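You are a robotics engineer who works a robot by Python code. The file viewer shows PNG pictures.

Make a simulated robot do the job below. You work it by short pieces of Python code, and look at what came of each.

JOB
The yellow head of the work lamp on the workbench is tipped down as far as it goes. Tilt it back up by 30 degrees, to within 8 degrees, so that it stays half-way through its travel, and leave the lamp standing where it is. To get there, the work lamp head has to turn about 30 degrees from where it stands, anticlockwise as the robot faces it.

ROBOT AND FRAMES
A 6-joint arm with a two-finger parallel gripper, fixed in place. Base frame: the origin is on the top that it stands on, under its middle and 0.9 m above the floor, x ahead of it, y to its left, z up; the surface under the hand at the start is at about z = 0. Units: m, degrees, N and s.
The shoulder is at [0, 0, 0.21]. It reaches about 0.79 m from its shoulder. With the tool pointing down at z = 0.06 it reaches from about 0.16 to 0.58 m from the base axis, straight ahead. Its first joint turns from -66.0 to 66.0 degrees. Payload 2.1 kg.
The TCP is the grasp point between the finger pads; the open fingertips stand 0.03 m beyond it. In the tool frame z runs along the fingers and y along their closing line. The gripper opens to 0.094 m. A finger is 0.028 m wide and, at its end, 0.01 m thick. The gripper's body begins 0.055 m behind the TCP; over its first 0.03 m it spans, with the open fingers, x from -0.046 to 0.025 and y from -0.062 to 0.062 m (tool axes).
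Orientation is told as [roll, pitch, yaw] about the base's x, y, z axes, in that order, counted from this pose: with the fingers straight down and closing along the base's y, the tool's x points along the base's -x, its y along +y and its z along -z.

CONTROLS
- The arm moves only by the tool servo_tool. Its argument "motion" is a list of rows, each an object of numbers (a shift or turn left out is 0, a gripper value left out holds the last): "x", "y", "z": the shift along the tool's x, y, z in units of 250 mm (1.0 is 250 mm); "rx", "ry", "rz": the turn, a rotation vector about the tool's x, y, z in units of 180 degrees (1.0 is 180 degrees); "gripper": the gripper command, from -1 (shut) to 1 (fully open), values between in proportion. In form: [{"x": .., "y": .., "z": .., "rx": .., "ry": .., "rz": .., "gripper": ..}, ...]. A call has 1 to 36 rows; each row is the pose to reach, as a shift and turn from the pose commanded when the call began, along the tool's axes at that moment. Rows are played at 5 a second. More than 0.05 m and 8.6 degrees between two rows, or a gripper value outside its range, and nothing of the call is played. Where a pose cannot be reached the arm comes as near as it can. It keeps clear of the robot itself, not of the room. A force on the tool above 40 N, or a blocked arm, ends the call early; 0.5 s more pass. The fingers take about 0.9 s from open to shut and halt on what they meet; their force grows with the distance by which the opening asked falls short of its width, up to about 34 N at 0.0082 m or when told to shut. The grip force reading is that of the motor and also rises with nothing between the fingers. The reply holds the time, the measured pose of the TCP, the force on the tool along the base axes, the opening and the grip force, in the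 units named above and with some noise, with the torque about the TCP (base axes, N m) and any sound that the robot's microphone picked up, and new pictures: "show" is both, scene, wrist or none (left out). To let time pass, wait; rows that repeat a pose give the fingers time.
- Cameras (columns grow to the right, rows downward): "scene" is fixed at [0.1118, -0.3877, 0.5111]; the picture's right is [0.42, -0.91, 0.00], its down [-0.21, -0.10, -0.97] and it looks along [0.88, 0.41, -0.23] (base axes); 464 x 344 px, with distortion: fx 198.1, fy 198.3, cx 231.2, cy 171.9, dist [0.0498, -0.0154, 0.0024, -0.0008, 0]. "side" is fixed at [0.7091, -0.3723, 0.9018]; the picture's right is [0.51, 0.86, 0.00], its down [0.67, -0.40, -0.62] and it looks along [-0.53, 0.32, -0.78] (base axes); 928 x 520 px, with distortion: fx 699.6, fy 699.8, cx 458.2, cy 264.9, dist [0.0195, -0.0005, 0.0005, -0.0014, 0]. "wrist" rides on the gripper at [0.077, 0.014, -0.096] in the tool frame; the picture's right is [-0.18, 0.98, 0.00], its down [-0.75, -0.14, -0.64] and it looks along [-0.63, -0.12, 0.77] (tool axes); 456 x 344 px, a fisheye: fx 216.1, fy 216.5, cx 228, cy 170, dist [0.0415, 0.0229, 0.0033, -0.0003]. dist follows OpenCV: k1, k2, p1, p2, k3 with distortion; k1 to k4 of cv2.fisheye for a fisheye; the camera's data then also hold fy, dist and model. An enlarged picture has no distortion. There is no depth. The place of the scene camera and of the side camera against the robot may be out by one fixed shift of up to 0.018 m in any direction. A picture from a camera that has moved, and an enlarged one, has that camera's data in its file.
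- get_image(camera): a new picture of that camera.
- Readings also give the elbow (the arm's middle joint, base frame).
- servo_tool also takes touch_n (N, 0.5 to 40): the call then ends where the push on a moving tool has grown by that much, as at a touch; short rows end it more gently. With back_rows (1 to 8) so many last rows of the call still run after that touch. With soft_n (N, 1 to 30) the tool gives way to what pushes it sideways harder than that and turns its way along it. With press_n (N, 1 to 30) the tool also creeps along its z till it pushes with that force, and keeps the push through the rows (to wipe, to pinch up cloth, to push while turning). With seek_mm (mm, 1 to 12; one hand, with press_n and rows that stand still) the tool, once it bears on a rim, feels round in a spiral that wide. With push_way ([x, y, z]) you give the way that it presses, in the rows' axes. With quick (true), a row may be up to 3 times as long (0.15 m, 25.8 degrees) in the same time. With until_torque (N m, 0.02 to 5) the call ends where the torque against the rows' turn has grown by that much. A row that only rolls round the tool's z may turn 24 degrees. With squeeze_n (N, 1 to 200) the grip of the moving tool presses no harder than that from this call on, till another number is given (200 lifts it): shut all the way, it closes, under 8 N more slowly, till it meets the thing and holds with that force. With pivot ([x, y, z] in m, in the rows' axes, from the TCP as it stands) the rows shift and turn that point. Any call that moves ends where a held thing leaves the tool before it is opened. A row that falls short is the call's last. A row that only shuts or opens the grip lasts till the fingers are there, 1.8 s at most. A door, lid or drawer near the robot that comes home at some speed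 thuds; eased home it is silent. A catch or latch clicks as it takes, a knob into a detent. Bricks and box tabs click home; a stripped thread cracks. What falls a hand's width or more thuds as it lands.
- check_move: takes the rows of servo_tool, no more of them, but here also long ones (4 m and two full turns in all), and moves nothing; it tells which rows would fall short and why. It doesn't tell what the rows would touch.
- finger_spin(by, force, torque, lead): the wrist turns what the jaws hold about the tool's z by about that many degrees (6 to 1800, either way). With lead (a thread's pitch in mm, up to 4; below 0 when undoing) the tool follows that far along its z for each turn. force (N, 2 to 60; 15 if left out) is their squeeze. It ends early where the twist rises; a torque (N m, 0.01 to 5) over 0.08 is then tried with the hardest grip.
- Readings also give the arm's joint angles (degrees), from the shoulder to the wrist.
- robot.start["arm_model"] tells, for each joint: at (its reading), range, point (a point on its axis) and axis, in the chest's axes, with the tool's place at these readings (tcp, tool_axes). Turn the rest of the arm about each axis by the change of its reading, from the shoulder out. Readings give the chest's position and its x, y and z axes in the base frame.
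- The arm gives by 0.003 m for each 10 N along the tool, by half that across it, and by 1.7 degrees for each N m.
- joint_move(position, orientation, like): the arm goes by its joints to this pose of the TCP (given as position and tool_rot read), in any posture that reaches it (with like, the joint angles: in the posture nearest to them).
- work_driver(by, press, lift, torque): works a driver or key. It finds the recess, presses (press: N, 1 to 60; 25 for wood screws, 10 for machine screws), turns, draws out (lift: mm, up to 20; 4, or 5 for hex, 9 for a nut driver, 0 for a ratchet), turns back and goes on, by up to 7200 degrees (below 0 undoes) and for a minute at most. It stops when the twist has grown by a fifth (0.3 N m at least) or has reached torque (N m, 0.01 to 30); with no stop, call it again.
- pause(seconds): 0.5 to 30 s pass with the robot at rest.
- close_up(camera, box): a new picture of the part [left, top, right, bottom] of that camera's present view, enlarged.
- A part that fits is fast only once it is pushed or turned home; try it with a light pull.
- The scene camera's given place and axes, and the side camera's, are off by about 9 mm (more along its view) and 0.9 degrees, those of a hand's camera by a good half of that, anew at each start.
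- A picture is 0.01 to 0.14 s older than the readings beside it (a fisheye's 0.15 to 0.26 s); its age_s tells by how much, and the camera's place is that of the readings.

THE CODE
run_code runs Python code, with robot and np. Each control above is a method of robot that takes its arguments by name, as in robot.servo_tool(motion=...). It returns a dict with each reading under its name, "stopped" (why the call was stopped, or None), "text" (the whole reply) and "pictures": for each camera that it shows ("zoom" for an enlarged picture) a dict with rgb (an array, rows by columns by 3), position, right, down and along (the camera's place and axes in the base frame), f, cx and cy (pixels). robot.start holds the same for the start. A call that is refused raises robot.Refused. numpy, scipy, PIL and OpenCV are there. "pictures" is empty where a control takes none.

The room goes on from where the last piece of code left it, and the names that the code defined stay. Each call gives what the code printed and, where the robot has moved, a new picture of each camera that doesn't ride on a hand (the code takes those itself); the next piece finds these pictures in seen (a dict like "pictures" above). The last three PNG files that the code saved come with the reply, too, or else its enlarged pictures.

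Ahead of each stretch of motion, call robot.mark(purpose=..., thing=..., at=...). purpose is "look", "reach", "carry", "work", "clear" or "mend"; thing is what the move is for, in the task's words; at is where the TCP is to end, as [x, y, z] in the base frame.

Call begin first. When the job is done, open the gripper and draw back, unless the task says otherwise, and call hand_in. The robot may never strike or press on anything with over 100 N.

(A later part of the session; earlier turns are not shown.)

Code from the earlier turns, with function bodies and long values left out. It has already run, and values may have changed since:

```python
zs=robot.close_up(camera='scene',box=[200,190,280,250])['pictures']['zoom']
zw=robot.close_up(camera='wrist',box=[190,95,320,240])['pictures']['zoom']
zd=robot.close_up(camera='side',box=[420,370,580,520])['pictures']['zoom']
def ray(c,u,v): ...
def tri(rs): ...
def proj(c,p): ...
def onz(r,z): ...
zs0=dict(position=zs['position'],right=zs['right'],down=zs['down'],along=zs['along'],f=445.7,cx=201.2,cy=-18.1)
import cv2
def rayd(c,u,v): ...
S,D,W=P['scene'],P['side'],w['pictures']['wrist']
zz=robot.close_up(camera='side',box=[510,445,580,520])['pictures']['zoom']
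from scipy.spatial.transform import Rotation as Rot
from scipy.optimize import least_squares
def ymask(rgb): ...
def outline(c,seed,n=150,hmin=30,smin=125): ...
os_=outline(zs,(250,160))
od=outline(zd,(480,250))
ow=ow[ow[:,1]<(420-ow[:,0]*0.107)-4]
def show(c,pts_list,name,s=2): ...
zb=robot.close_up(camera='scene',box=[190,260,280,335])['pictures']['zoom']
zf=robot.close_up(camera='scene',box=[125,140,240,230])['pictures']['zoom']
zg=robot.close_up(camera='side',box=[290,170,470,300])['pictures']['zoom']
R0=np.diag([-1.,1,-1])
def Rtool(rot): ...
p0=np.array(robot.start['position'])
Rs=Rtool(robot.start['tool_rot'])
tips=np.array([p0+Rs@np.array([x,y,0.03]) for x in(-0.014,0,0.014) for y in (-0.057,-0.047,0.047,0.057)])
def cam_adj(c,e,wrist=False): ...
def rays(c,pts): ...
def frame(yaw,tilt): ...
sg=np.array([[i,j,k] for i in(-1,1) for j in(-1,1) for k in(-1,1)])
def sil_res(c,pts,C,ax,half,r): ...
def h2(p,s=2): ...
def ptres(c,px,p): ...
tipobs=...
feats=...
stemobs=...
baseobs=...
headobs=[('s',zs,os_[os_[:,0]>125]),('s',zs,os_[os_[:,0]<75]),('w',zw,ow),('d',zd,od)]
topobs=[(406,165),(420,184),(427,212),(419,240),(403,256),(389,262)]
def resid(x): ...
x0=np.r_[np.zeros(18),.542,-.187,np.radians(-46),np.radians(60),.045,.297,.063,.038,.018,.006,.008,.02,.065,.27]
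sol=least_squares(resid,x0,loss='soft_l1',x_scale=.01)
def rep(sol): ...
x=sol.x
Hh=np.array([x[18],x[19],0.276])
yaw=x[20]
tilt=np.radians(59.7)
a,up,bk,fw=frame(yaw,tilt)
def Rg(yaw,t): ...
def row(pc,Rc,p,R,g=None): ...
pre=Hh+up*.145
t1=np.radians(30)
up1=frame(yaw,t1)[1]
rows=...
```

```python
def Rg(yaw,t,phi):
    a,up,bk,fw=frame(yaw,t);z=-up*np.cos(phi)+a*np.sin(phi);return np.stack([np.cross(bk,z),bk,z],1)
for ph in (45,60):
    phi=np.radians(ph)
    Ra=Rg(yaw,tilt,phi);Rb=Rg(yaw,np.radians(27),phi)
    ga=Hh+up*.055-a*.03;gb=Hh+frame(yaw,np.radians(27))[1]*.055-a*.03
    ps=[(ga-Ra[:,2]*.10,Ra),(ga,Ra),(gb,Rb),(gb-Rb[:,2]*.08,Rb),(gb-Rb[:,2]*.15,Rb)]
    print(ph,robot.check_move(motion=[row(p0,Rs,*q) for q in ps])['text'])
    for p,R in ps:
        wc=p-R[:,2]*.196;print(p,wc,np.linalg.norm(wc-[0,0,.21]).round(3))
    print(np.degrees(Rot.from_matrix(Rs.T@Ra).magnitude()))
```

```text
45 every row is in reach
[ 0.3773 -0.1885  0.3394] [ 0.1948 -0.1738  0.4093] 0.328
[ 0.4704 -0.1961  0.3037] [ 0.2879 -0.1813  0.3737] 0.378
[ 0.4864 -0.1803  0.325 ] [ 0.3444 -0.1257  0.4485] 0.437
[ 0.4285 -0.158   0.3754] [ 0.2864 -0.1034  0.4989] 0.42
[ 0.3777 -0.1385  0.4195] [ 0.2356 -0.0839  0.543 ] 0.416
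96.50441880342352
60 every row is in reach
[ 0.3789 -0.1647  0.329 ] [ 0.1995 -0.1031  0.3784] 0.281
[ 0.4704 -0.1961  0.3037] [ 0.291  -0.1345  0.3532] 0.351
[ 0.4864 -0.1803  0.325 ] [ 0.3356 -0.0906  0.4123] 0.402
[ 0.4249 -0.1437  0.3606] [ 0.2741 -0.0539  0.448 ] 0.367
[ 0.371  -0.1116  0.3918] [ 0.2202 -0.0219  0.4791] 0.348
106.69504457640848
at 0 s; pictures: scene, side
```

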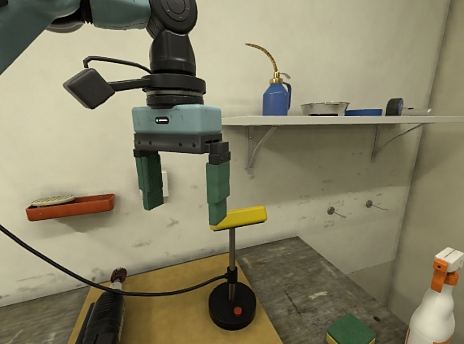

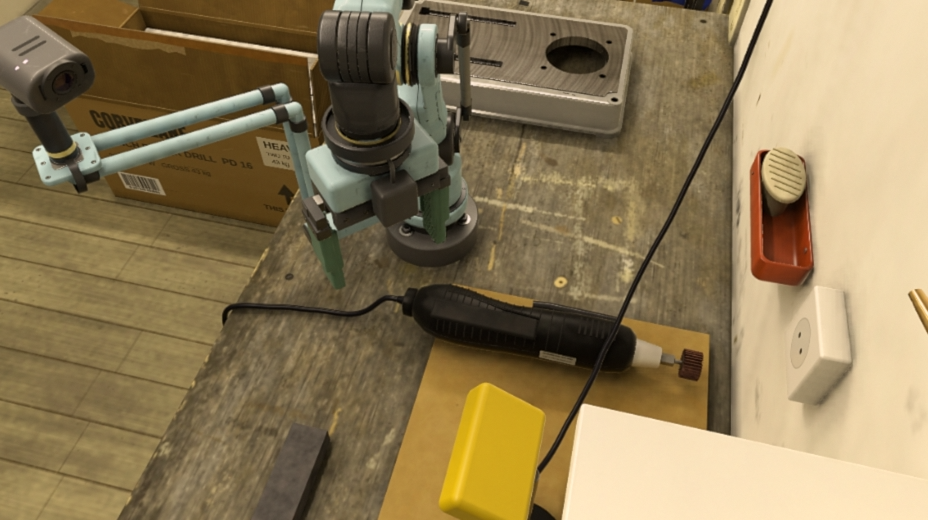

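```python
phi=np.radians(45)
Ra=Rg(yaw,tilt,phi);ga=Hh+up*.055-a*.03;pre=ga-Ra[:,2]*.095
def prof(n,k=3):
    v=np.array([min(1,(i+1)/(k+1),(n-i)/(k+1)) for i in range(n)]);return np.cumsum(v)/v.sum()
def line(pc,Rc,p,R,n,k=3):
    rv=Rot.from_matrix(Rc.T@R).as_rotvec()
    return [row(pc,Rc,pc+(p-pc)*s,Rc@Rot.from_rotvec(rv*s).as_matrix()) for s in prof(n,k)]
rows=line(p0,Rs,pre,Ra,16)
ck=robot.check_move(motion=rows)['text'];print(ck)
if ck.startswith('every'):
    robot.mark(purpose='reach',thing='yellow head of the work lamp',at=[float(v) for v in ga])
    r1=robot.servo_tool(motion=rows);print(r1['text'])
    pc,Rc=pre,Ra
    p1=np.array(r1['position']);R1=Rtool(r1['tool_rot'])
    print(p1-pre,np.degrees(Rot.from_matrix(R1@Ra.T).as_rotvec()))
    W1=robot.get_image(camera='wrist')['pictures']['wrist'];show(W1,[],'a.png',3)
    zs1=robot.close_up(camera='scene',box=[200,190,280,250])['pictures']['zoom'];show(zs1,[],'b.png')
```

```text
every row is in reach
clock: 3.7
position: [0.3795, -0.1887, 0.3387]
tool_rot: [67.8, -20.9, -86.1]
wrist_force: [-0.1, -0.8, 0.3]
wrist_torque: [0.01, 0.01, -0.02]
width: 0.0939
grasp_force: 0.0
joint angles: [41.5, -19.4, 0.0, 98.6, 57.7, 41.7, 2.7]
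elbow: [-0.062, 0.0552, 0.4475]
joints allow a turn about the tool's z of: [170.0, -170.0]
chest position: [-0.0007, -0.0004, 0.2102]
chest axes: [[1.0, 0.0, 0.0], [0.0, 1.0, 0.0], [0.0, 0.0, 1.0]]
[-0.0024  0.0002  0.0011] [ 0.0167 -0.2333  0.2294]
at 4 s; pictures: scene, side, a.png, b.png
```

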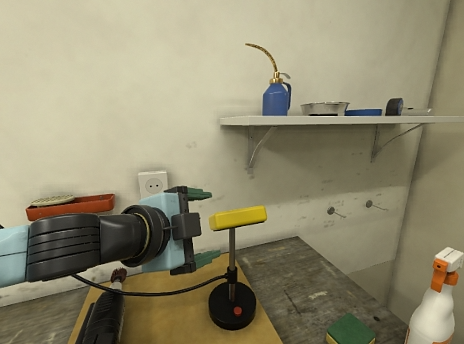

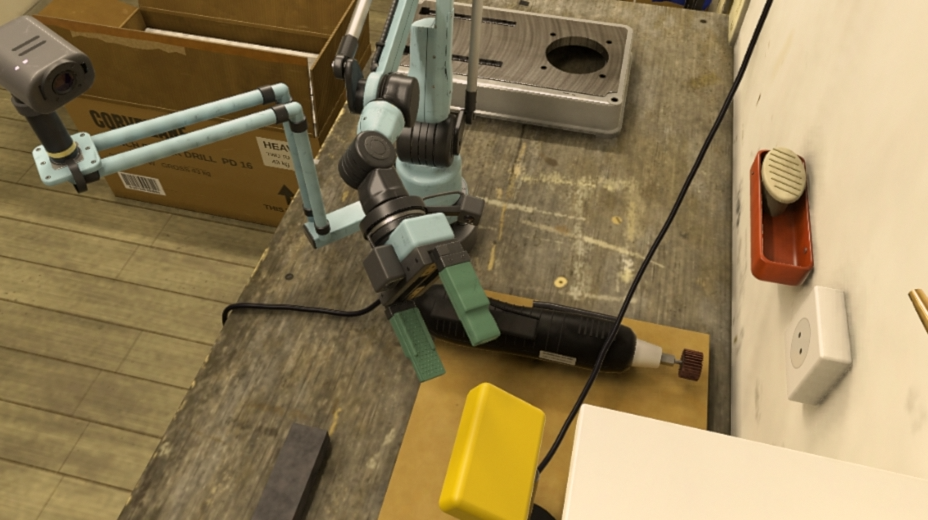

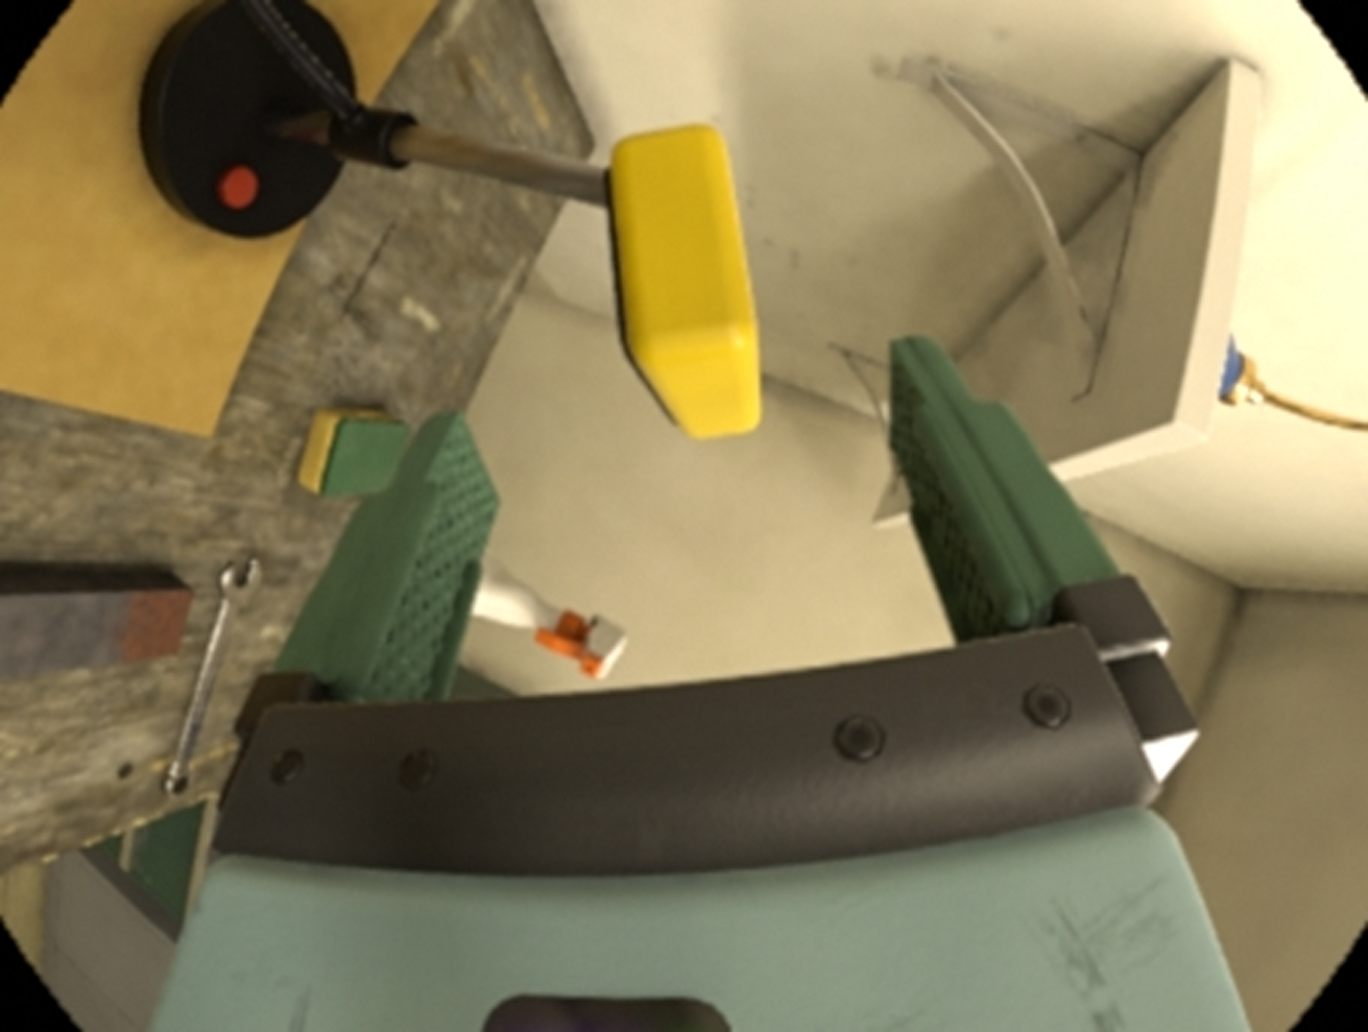

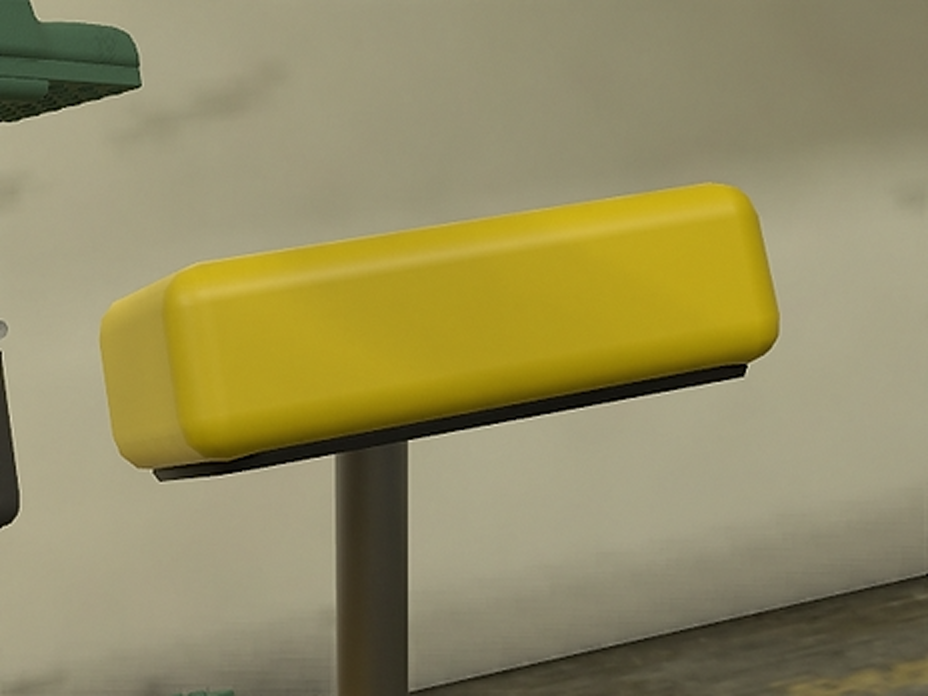

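```python
zw1=robot.close_up(camera='wrist',box=[125,20,275,160])['pictures']['zoom']
print(zw1['position'],p1+R1@np.array([.077,.014,-.096]))
ow1=outline(zw1,proj(zw1,Hh+up*.04-a*.06),hmin=27,smin=140)
show(zw1,[(ow1,(255,0,0))],'a.png')
zw1b=robot.close_up(camera='wrist',box=[40,0,140,90])['pictures']['zoom'];show(zw1b,[],'b.png')
zg1=robot.close_up(camera='side',box=[380,270,540,400])['pictures']['zoom']
tips=np.array([p1+R1@np.array([x_,y_,0.03]) for x_ in(-0.014,0.014) for y_ in (-0.047,0.047)])
show(zg1,[(proj(cam_adj(zg1,sol.x[6:12]),tips),(255,0,0))],'c.png',1)
print(proj(cam_adj(zg1,sol.x[6:12]),tips));print(proj(cam_adj(zs1,sol.x[:6]),tips)*2)
```

```text
[ 0.2909 -0.1055  0.3566] [ 0.29   -0.1051  0.3572]
[[323.6034 423.8924]
 [511.5358 286.9292]
 [410.3631 390.9612]
 [602.8165 254.0306]]
[[223.1048 659.7708]
 [132.5691  72.2354]
 [ 77.6292 678.2888]
 [ -2.     107.0079]]
at 4 s; pictures: a.png, b.png, c.png
```

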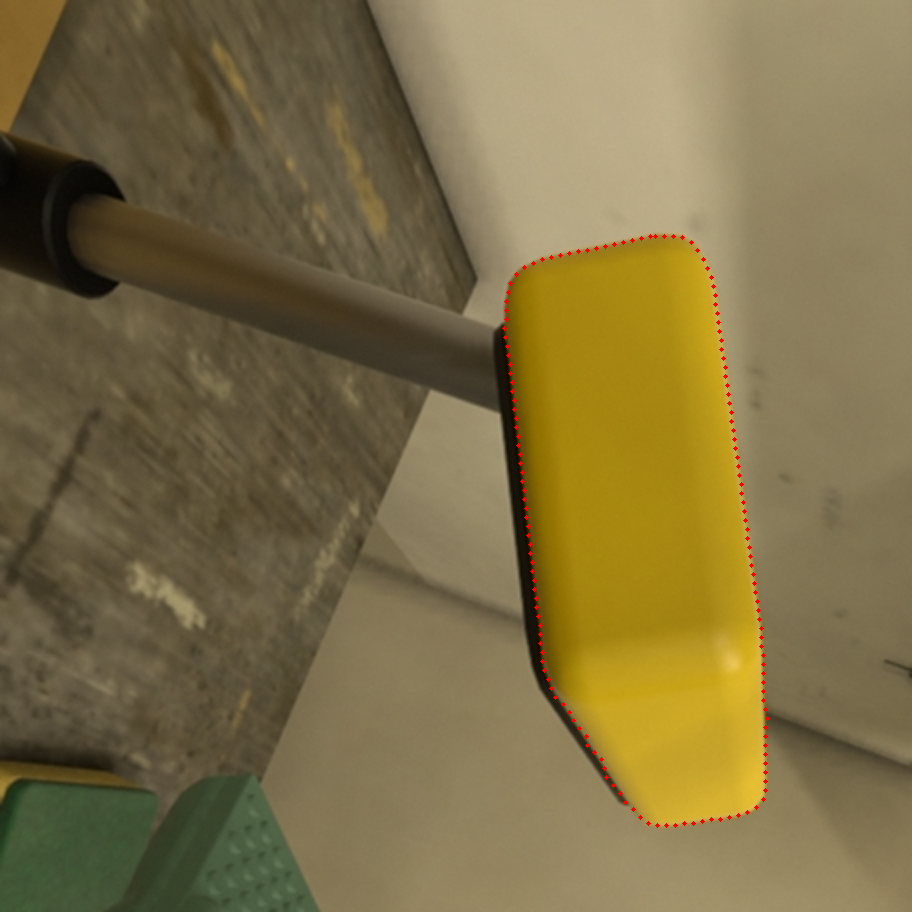

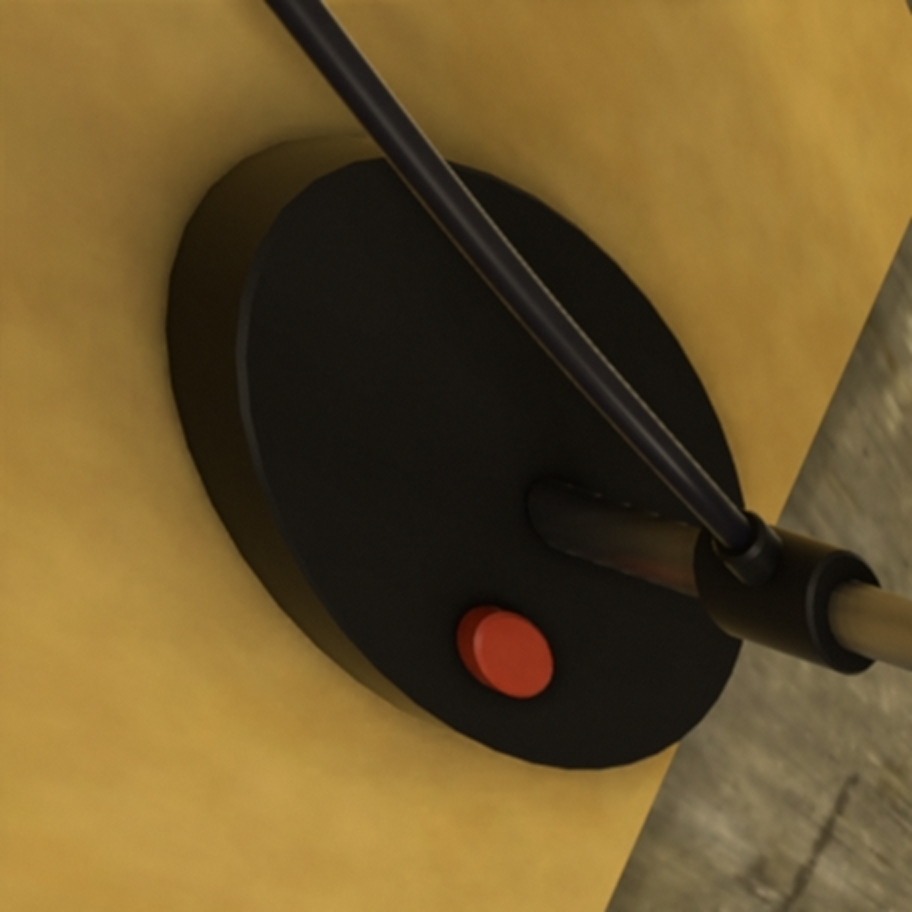

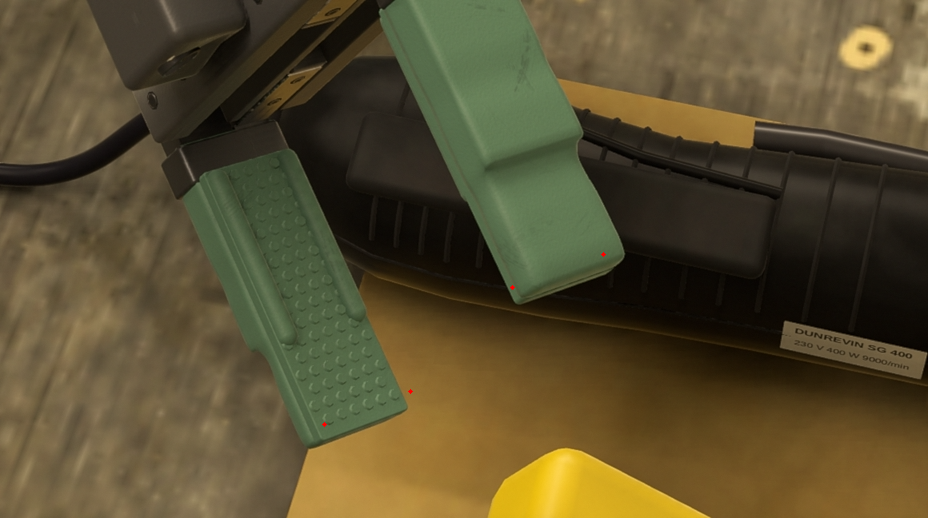

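```python
tipobs2=[(k,c,px,t,p0,Rs) for k,c,px,t in tipobs]+[('w',W,h2((499,497),3),(-.014,-.047,.03),p0,Rs),
 ('d',zg1,(318,438),(-.014,-.047,.03),p1,R1),('d',zg1,(407,404),(.014,-.047,.03),p1,R1),('d',zg1,(516,305),(-.014,.047,.03),p1,R1),('d',zg1,(611,271),(.014,.047,.03),p1,R1),
 ('s',zs1,h2((142,86)),(-.014,.047,.03),p1,R1)]
tipobs=[]
feats[0][0].append(('w',zw1b,h2((515,654))))
stemobs+= [('w',zw1,h2([(140,207),(130,284),(490,323),(480,404)]))]
baseobs+= [('w',zw1b,h2([(238,360),(280,215),(370,158),(520,188),(620,268),(700,382),(735,480),(725,685),(660,755),(580,769),(480,743)]))]
headobs=[('s',zs1,(lambda o:o[(o[:,1]<175)|(o[:,0]<72)])(outline(zs1,(250,160)))),('w',zw,ow),('d',zd,od),('w',zw1,ow1)]
def resid2(x):
    E={'s':x[0:6],'d':x[6:12],'w':x[12:18]};g=x[32:35]
    out=[resid(x),(g-[.014,.047,.03])/[.001,.0015,.002]]
    for k,c,px,t,p,R in tipobs2: out.append(ptres(cam_adj(c,E[k]),px,p+R@(np.sign(t)*g))/.001)
    return np.concatenate(out)
sol2=least_squares(resid2,np.r_[sol.x,.014,.047,.03],loss='soft_l1',x_scale=.01);rep(sol2);print(sol2.x[32:]);print(sol2.fun[-42:].reshape(-1,3).round(1))
```

```text
65.79355628084113 674
[[-0.0091 -0.0037  0.0115 -0.0034 -0.0098  0.001 ]
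 [ 0.0023 -0.0094  0.0106  0.0011 -0.0018  0.0008]
 [ 0.0018 -0.0009  0.0041 -0.0005  0.0049 -0.0049]]
sx 0.5207 0.0011
sy -0.1829 0.0005
yaw -44.5299 0.2092
tilt 60.2475 0.3018
cf 0.0342 0.0004
cz 0.3036 0.0007
ha 0.0595 0.0005
hu 0.0372 0.0004
hb 0.0178 0.0002
r 0.0096 0.0006
rs 0.0078 0.0002
zb 0.0522 0.0025
rb 0.0635 0.0005
zt 0.2854 0.0019
midplane meets stem z 0.2840561190086446 dist 0.039408483088566856
[0.0135 0.0477 0.0285]
[[ 0.3 -0.3 -0.1]
 [ 0.5 -0.5  0.1]
 [-0.1 -0.3 -0.4]
 [ 0.9  0.5 -0.5]
 [ 0.4  0.  -0.3]
 [-0.7  0.2 -0.3]
 [-1.6  0.2 -1.1]
 [-1.7 -0.2 -0.8]
 [ 0.5  0.   0.3]
 [ 0.2  0.9  0.1]
 [ 0.3  0.1 -0.1]
 [-0.9  0.6  0.7]
 [-1.1 -0.4  0.4]
 [-0.8  0.5 -1.1]]
at 4 s; pictures: none, as the robot has not moved
```

```python
zt1=robot.close_up(camera='wrist',box=[115,120,195,200])['pictures']['zoom']
zt2=robot.close_up(camera='wrist',box=[270,95,350,175])['pictures']['zoom']
show(zt1,[(proj(cam_adj(zt1,sol2.x[12:18]),tips),(255,0,0))],'a.png');show(zt2,[(proj(cam_adj(zt2,sol2.x[12:18]),tips),(255,0,0))],'b.png')
zf1=robot.close_up(camera='scene',box=[150,178,270,278])['pictures']['zoom'];show(zf1,[(proj(cam_adj(zf1,sol2.x[:6]),tips),(255,0,0))],'c.png',3)
for c in (W1,zw1,zw1b,zt1,zt2):print(c['position'],c['along'],c['right'])
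print(sol2.fun[18:110].round(1))
```

```text
[ 0.2909 -0.1055  0.3566] [ 0.7123 -0.6858 -0.1495] [0.3639 0.1787 0.9142]
[ 0.2909 -0.1055  0.3566] [ 0.7123 -0.6858 -0.1495] [0.3639 0.1787 0.9142]
[ 0.2909 -0.1055  0.3566] [ 0.7123 -0.6858 -0.1495] [0.3639 0.1787 0.9142]
[ 0.2909 -0.1055  0.3566] [ 0.7123 -0.6858 -0.1495] [0.3639 0.1787 0.9142]
[ 0.2909 -0.1055  0.3566] [ 0.7123 -0.6858 -0.1495] [0.3639 0.1787 0.9142]
[-0.3  0.1 -0.2  0.5  0.1  0.3 -0.2 -0.2 -0.1 -0.1  0.3  0.3  0.1 -0.3
 -0.3 -0.4 -0.6  0.2  0.4  0.6 -0.2  0.   0.6  0.5 -0.2 -0.1  0.   0.2
 -0.5 -0.5  0.1 -0.1 -0.1  0.4  0.   0.  -0.1 -0.7 -0.   0.3  0.2 -0.8
  0.   0.5 -0.2  0.1 -0.  -0.2  0.1 -0.1  0.3  0.1  0.4 -0.  -0.2  0.6
  0.9  0.6  0.4 -0.   0.3  0.4  1.3  0.2 -1.5  0.1 -3.4 -0.2 -0.2  0.
 -0.  -0.4 -0.6 -1.5 -0.2  0.8 -0.1 -0.  -5.7 -3.9 -3.9  0.1  0.1  0.2
  0.2  0.1  0.   0.2  0.1  0.  -0.   0.1]
at 4 s; pictures: a.png, b.png, c.png
```

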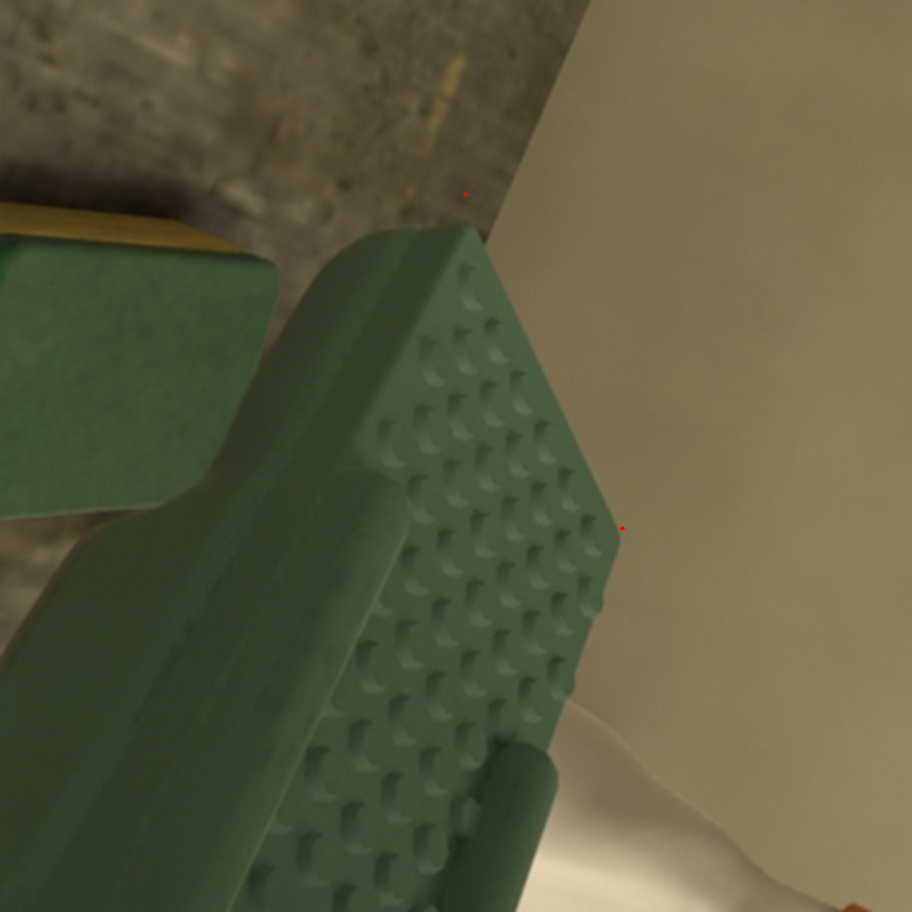

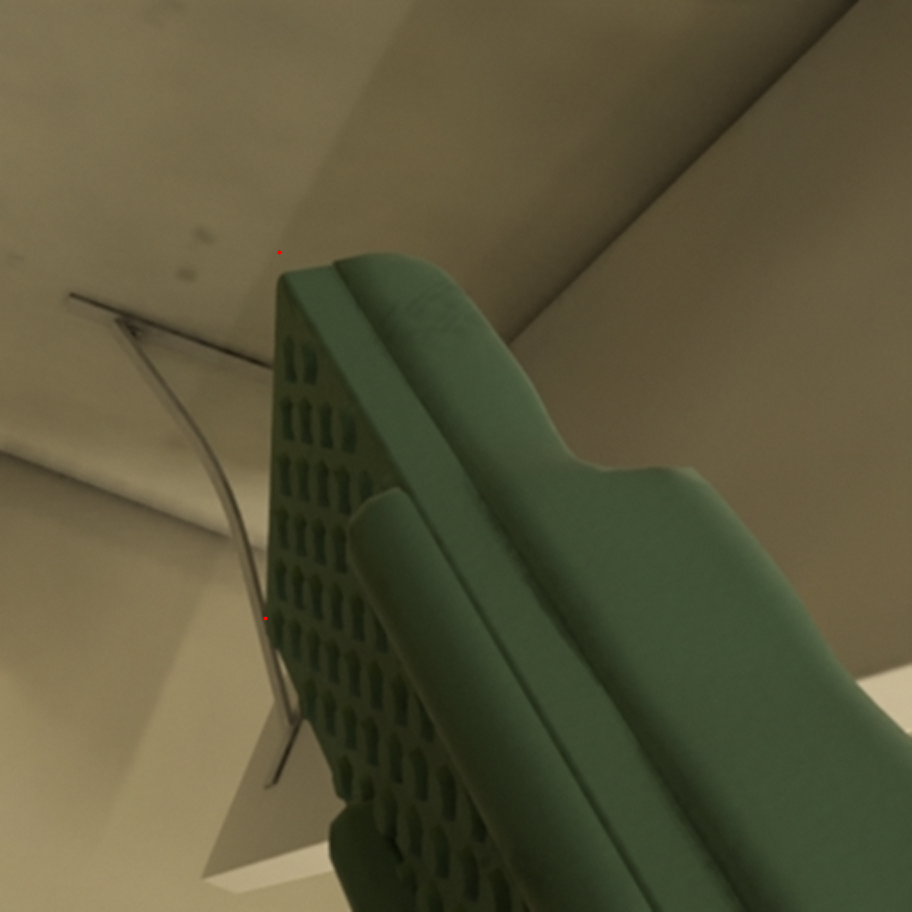

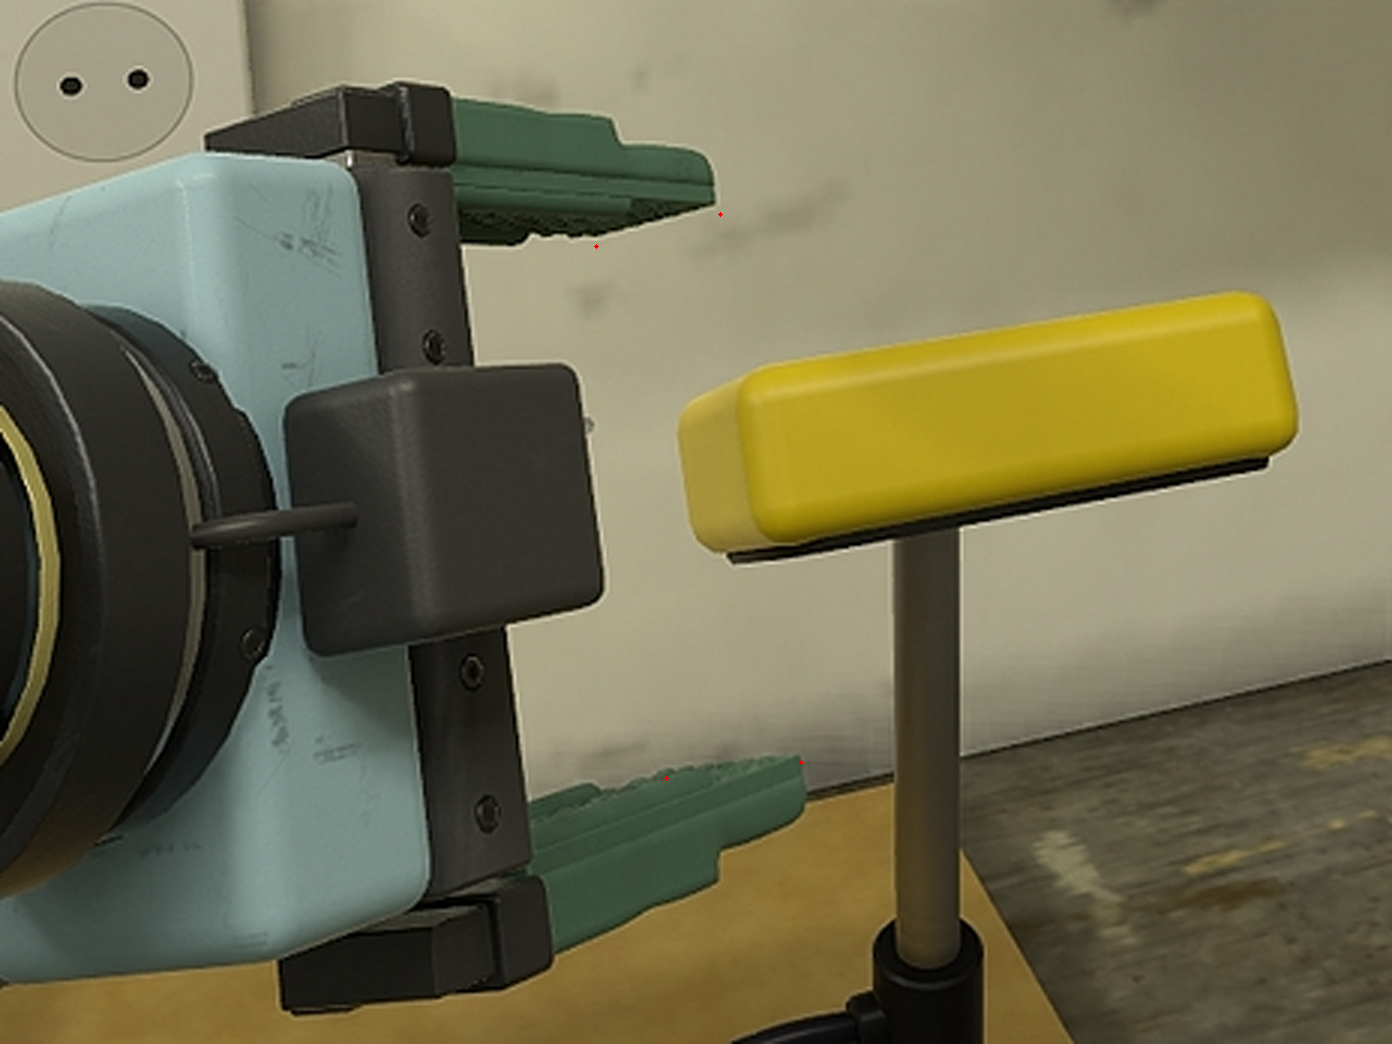

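```python
A0=np.stack([W['right'],W['down'],W['along']],1);A1=np.stack([W1['right'],W1['down'],W1['along']],1)
Rs_=Rot.from_euler('x',0.03,degrees=True).as_matrix()@R0
R1_=A1@A0.T@Rs_;off=np.array([.0768,.014,-.0962])
p0_=W['position']-Rs_@off;p1_=W1['position']-R1_@off
print(p0_,p1_,np.degrees(Rot.from_matrix(R1_@Ra.T).as_rotvec()))
tipobs2=[('s',zf,h2((205,543)),(1,1,1),p0_,Rs_),('s',zf,h2((315,490)),(-1,1,1),p0_,Rs_),('s',zf,h2((667,655)),(1,-1,1),p0_,Rs_),
('d',zg,(692,294),(-1,1,1),p0_,Rs_),('d',zg,(326,462),(-1,-1,1),p0_,Rs_),
('w',zt1,h2((471,223)),(1,-1,1),p1_,R1_),('w',zt1,h2((622,540)),(-1,-1,1),p1_,R1_),('w',zt2,h2((280,273)),(1,1,1),p1_,R1_),('w',zt2,h2((266,622)),(-1,1,1),p1_,R1_),
('d',zg1,(318,438),(-1,-1,1),p1_,R1_),('d',zg1,(407,404),(1,-1,1),p1_,R1_),('d',zg1,(516,305),(-1,1,1),p1_,R1_),('d',zg1,(611,271),(1,1,1),p1_,R1_),
('s',zs1,h2((142,86)),(-1,1,1),p1_,R1_),('s',zf1,h2((800,756),3),(-1,-1,1),p1_,R1_)]
feats+=[([('s',zf1,h2((71,86),3)),('w',W,h2((1256,621),3))],.002),([('s',zf1,h2((138,79),3)),('w',W,h2((1232,638),3))],.002)]
gfe=[[('s',zs0,(349,125)),('w',zw1,h2((477,281)))],[('w',zw,h2((1,173))),('w',W1,h2((212,437),3))],[('w',zw,h2((85,542))),('w',zw1,h2((167,594))),('s',zs0,(391,251))]]
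def resid3(x,v=False):
    E={'s':x[0:6],'d':x[6:12],'w':x[12:18]};out=[resid2(x)]
    for obs in gfe:
        cs_=[(cam_adj(c,E[k]),px) for k,c,px in obs]
        p,e=tri([(c['position'],rays(c,px)[0]) for c,px in cs_])
        if v:print(p,e)
        for c,px in cs_: out.append(ptres(c,px,p)/.002)
    return np.concatenate(out)
resid3(sol2.x,True)
sol3=least_squares(resid3,sol2.x,loss='soft_l1',x_scale=.01);rep(sol3);print(sol3.x[32:]);resid3(sol3.x,True);print(sol3.fun[-66:].reshape(-1,3).round(1))
```

```text
[ 0.3109 -0.2124  0.4265] [ 0.3805 -0.189   0.3379] [-0.1024 -0.0987  0.19  ]
[ 0.9835 -0.2923  0.0113] [0.0002, 0.0002]
[ 0.4553 -0.358   0.0283] [0.0003, 0.0003]
[ 0.6885 -0.3891  0.0063] [0.0014, 0.001, 0.0008]
63.138665439275414 710
[[-0.0095 -0.0043  0.0081 -0.0043 -0.0056  0.0023]
 [ 0.0018 -0.0091  0.0036  0.0009 -0.0006  0.0032]
 [ 0.001  -0.001   0.0031 -0.0004  0.0052 -0.0049]]
sx 0.5228 0.001
sy -0.1834 0.0005
yaw -44.6507 0.2039
tilt 60.1843 0.2958
cf 0.0347 0.0004
cz 0.3022 0.0006
ha 0.0603 0.0005
hu 0.0376 0.0003
hb 0.0181 0.0002
r 0.0099 0.0006
rs 0.0079 0.0002
zb 0.0477 0.0022
rb 0.0642 0.0005
zt 0.2837 0.0019
midplane meets stem z 0.28232537910411115 dist 0.039939946372669004
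[0.0139 0.0478 0.0289]
[ 0.9962 -0.2955  0.0033] [0.0004, 0.0004]
[ 0.4563 -0.36    0.0244] [0.0001, 0.0001]
[ 0.6936 -0.3926  0.    ] [0.001, 0.0006, 0.0005]
[[ 0.3 -0.3  0. ]
 [ 0.8 -0.6  0.3]
 [ 0.  -0.1  0. ]
 [ 0.4  0.3 -0.2]
 [ 0.1  0.5  0. ]
 [ 0.4  0.9 -0.6]
 [ 0.2  0.4 -0.3]
 [ 0.4  1.   0.1]
 [ 0.2  0.5  0.4]
 [ 0.5  0.9 -0. ]
 [ 0.6  0.3 -0.2]
 [-0.5  0.3  0.4]
 [-0.6 -0.5  0.1]
 [-0.6 -0.  -1.4]
 [-0.7 -0.1 -1. ]
 [ 0.1  0.   0.2]
 [-0.1 -0.  -0.2]
 [ 0.   0.   0. ]
 [-0.  -0.  -0. ]
 [-0.1  0.4 -0.3]
 [ 0.1 -0.1  0.2]
 [ 0.  -0.3  0. ]]
at 4 s; pictures: none, as the robot has not moved
```

```python
x=sol3.x;E={'s':x[0:6],'d':x[6:12],'w':x[12:18]}
Hh=np.array([x[18],x[19],0.2825]);yaw=x[20];tilt=np.radians(60.1)
a,up,bk,fw=frame(yaw,tilt)
Ra=Rg(yaw,tilt,phi);ga=Hh+up*.053-a*.031-bk*.0007
rows=line(p1_,R1_,ga,Ra,8,2)
for r_,s in zip(rows,np.linspace(1,.35,9)[1:]): r_['gripper']=float(s)
robot.mark(purpose='reach',thing='yellow head of the work lamp',at=[float(v) for v in ga])
r2=robot.servo_tool(motion=rows);print(r2['text'])
if r2['stopped'] is None and np.linalg.norm(r2['wrist_force'])<2.5:
    r3=robot.servo_tool(motion=[{'gripper':-1}],squeeze_n=25);print(r3['text'])
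W2=robot.get_image(camera='wrist')['pictures']['wrist'];show(W2,[],'a.png',2)
zs2=robot.close_up(camera='scene',box=[180,180,310,340])['pictures']['zoom'];show(zs2,[],'b.png')
print(ga)
```

```text
clock: 5.7
position: [0.4677, -0.1951, 0.3104]
tool_rot: [67.7, -20.9, -85.9]
wrist_force: [0.6, -0.8, -0.2]
wrist_torque: [-0.01, -0.01, 0.0]
width: 0.063
grasp_force: 0.1
joint angles: [32.5, 0.4, 0.0, 109.1, 51.3, 34.5, 11.0]
elbow: [0.0028, 0.0018, 0.4613]
joints allow a turn about the tool's z of: [160.0, -180.0]
chest position: [-0.0007, -0.0004, 0.2102]
chest axes: [[1.0, 0.0, 0.0], [0.0, 1.0, 0.0], [0.0, 0.0, 1.0]]
clock: 7.6
position: [0.4677, -0.1951, 0.3103]
tool_rot: [67.7, -20.9, -85.9]
wrist_force: [-0.8, -0.4, -0.5]
mean force: [0.1, -0.05, 0.13]
wrist_torque: [0.03, -0.02, -0.01]
width: 0.0395
grasp_force: 20.3
joint angles: [32.5, 0.5, 0.0, 109.1, 51.3, 34.5, 11.0]
elbow: [0.0028, 0.0018, 0.4613]
joints allow a turn about the tool's z of: [160.0, -180.0]
chest position: [-0.0007, -0.0004, 0.2102]
chest axes: [[1.0, 0.0, 0.0], [0.0, 1.0, 0.0], [0.0, 0.0, 1.0]]
[ 0.4682 -0.1945  0.3083]
at 8 s; pictures: scene, side, a.png, b.png
```

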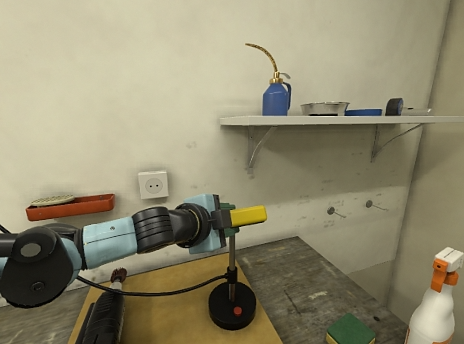

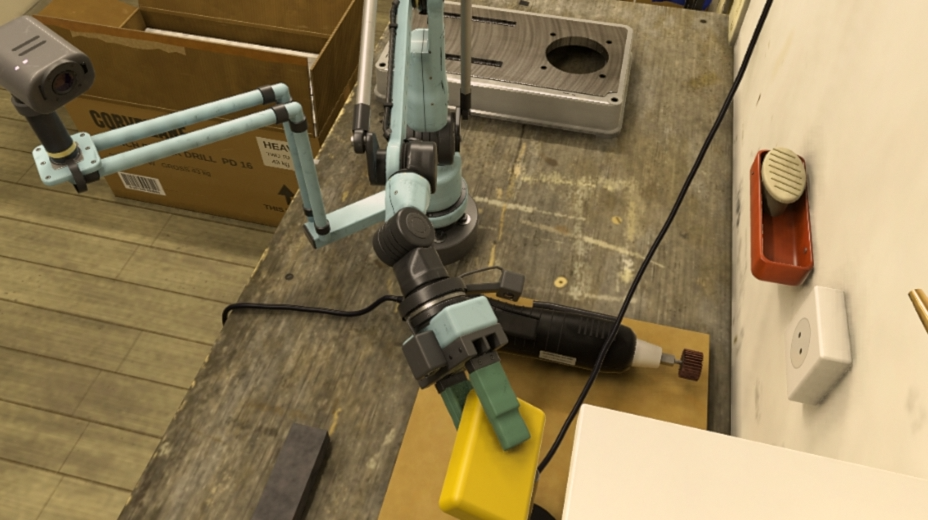

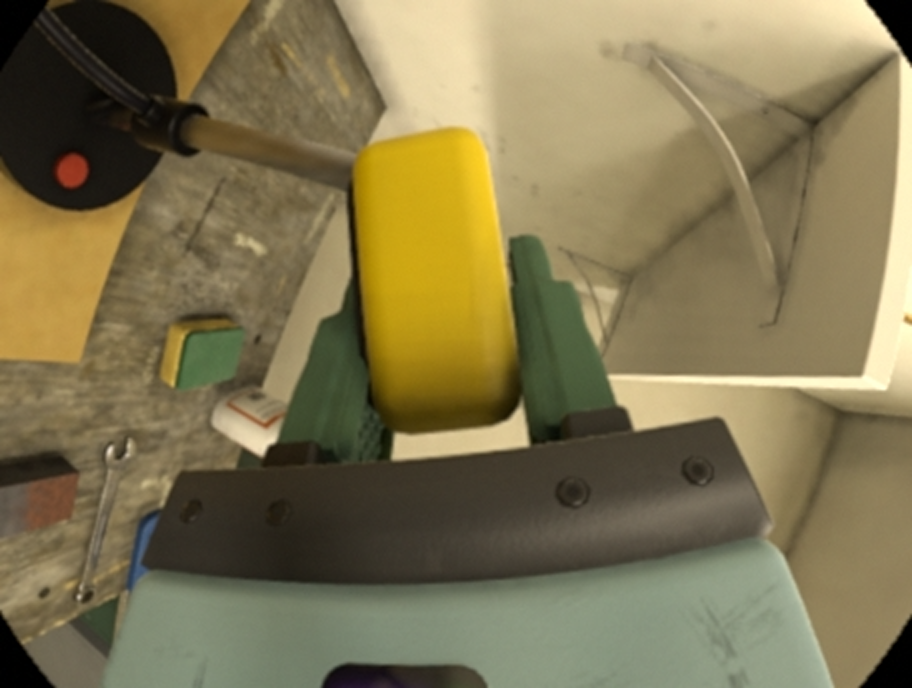

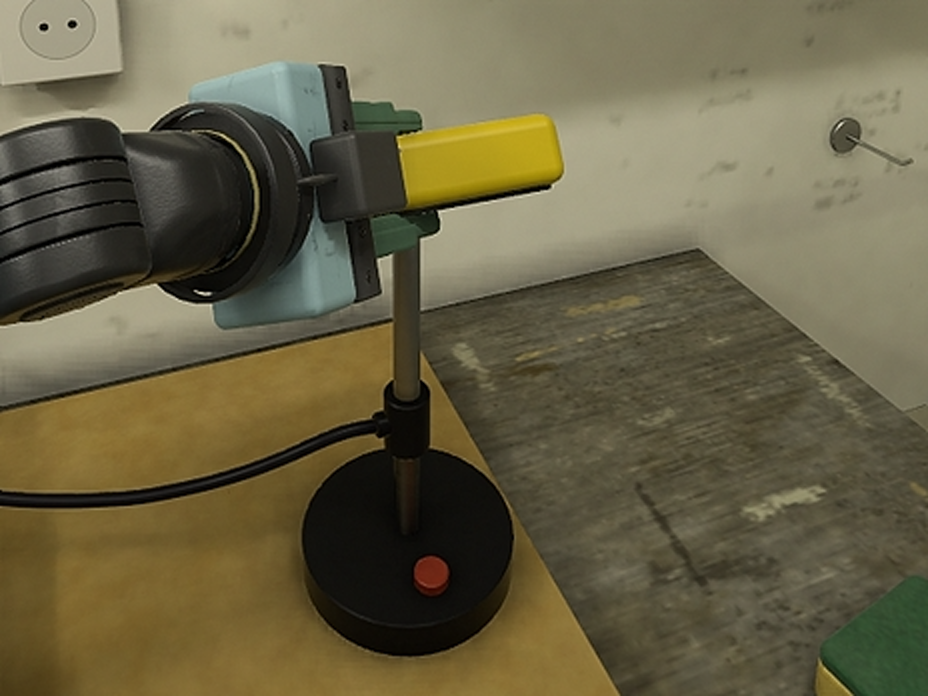

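```python
half=x[24:27];rr=x[27];dist=x[22]/np.sin(x[21]);H0=np.array([x[18],x[19],x[23]-x[22]/np.tan(x[21])])
def measure(tg,free=False):
    a_,u_,b_,f_=frame(yaw,np.radians(tg));seedp=H0+u_*.06+a_*.035
    c1=robot.close_up(camera='scene',box=[198,185,278,245])['pictures']['zoom']
    c2=robot.close_up(camera='side',box=[420,370,580,520])['pictures']['zoom']
    c1=cam_adj(c1,E['s']);c2=cam_adj(c2,E['d'])
    obs=[(c,outline(c,proj(c,seedp))) for c in (c1,c2)]
    def f(q):
        a_,u_,b_,f_=frame(yaw+(q[3] if free else 0),q[0]);Hq=H0+(np.r_[q[1:3],0] if free else 0)
        return np.concatenate([sil_res(c,o,Hq+u_*dist,(a_,u_,b_),half,rr)/.0005 for c,o in obs])
    s=least_squares(f,[np.radians(tg)]+([0,0,0] if free else []),loss='cauchy',x_scale=.01)
    print('tilt',np.degrees(s.x[0]),s.x[1:],'inliers',(np.abs(s.fun)<1.5).mean(),'med mm',np.median(np.abs(s.fun))*.5)
    n=len(obs[0][1]);g=np.abs(s.fun)<1.5
    show(c1,[(obs[0][1][g[:n]],(0,0,255)),(obs[0][1][~g[:n]],(255,0,0))],'a.png');show(c2,[(obs[1][1][g[n:]],(0,0,255)),(obs[1][1][~g[n:]],(255,0,0))],'b.png',1)
    return s.x
measure(59);m=measure(59,True)
```

```text
tilt 60.05846373557142 [] inliers 0.6601307189542484 med mm 0.18395056138073573
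tilt 60.07407918216201 [-0.0001  0.0001  0.0003] inliers 0.66996699669967 med mm 0.17612677595964243
at 8 s; pictures: a.png, b.png
```

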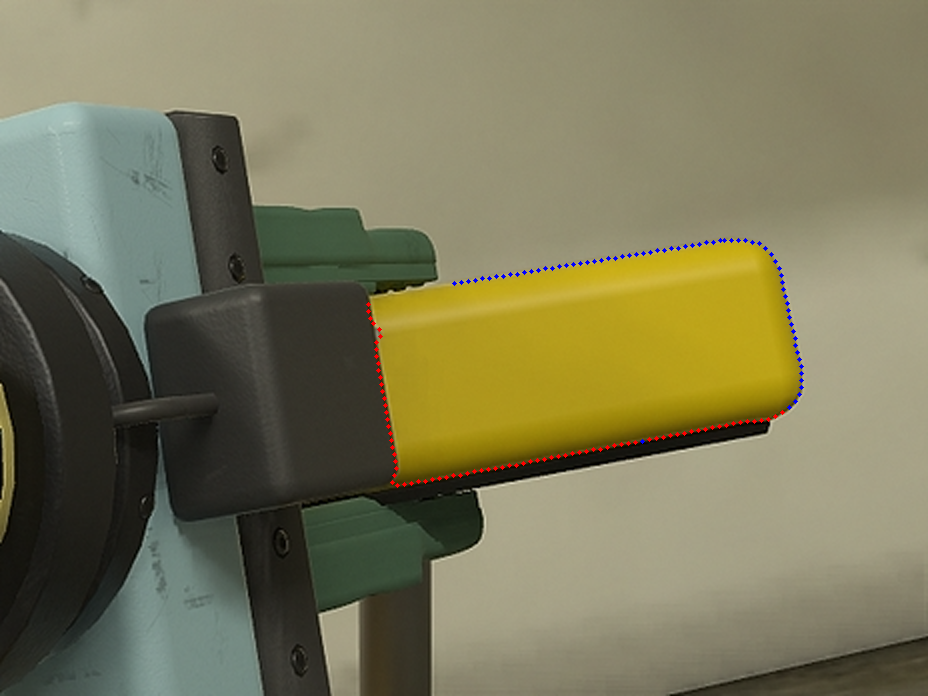

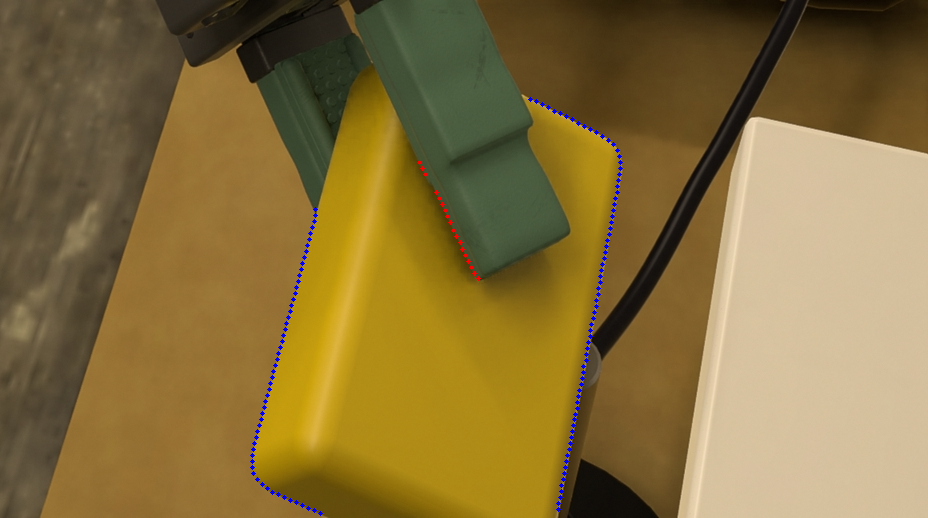

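```python
def toolpose(c):
    A=np.stack([c['right'],c['down'],c['along']],1);R=Rot.from_matrix(A@A0.T@Rs_).as_matrix();return c['position']-R@off,R
pg,Rgr=toolpose(W2);print(pg)
def arc(deg):
    Q=Rot.from_rotvec(-a*np.radians(deg)).as_matrix();return Hh+Q@(pg-Hh),Q@Rgr
robot.mark(purpose='work',thing='yellow head of the work lamp',at=[float(v) for v in arc(30.5)[0]])
r4=robot.servo_tool(motion=[row(pg,Rgr,*arc(10*s)) for s in prof(5,1)]);print(r4['text']);print(arc(10)[0])
measure(51);m=measure(51,True)
zs3=robot.close_up(camera='scene',box=[180,180,310,340])['pictures']['zoom'];show(zs3,[],'c.png')
```

```text
[ 0.4684 -0.1951  0.309 ]
clock: 9.0
position: [0.4721, -0.1921, 0.3163]
tool_rot: [59.6, -27.0, -82.5]
wrist_force: [-3.8, -0.8, -0.2]
wrist_torque: [0.02, -0.05, 0.08]
width: 0.0395
grasp_force: 20.3
joint angles: [29.6, -0.3, 0.0, 102.6, 36.5, 34.3, 17.5]
elbow: [-0.0001, -0.0006, 0.4599]
joints allow a turn about the tool's z of: [150.0, -190.0]
chest position: [-0.0007, -0.0004, 0.2102]
chest axes: [[1.0, 0.0, 0.0], [0.0, 1.0, 0.0], [0.0, 0.0, 1.0]]
[ 0.4721 -0.1913  0.3167]
tilt 50.67092475991864 [] inliers 0.3089171974522293 med mm 0.9741024150782488
tilt 49.99109515269226 [-0.001  -0.0008  0.    ] inliers 0.7124600638977636 med mm 0.12293757205331622
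at 9 s; pictures: scene, side, a.png, b.png, c.png
```

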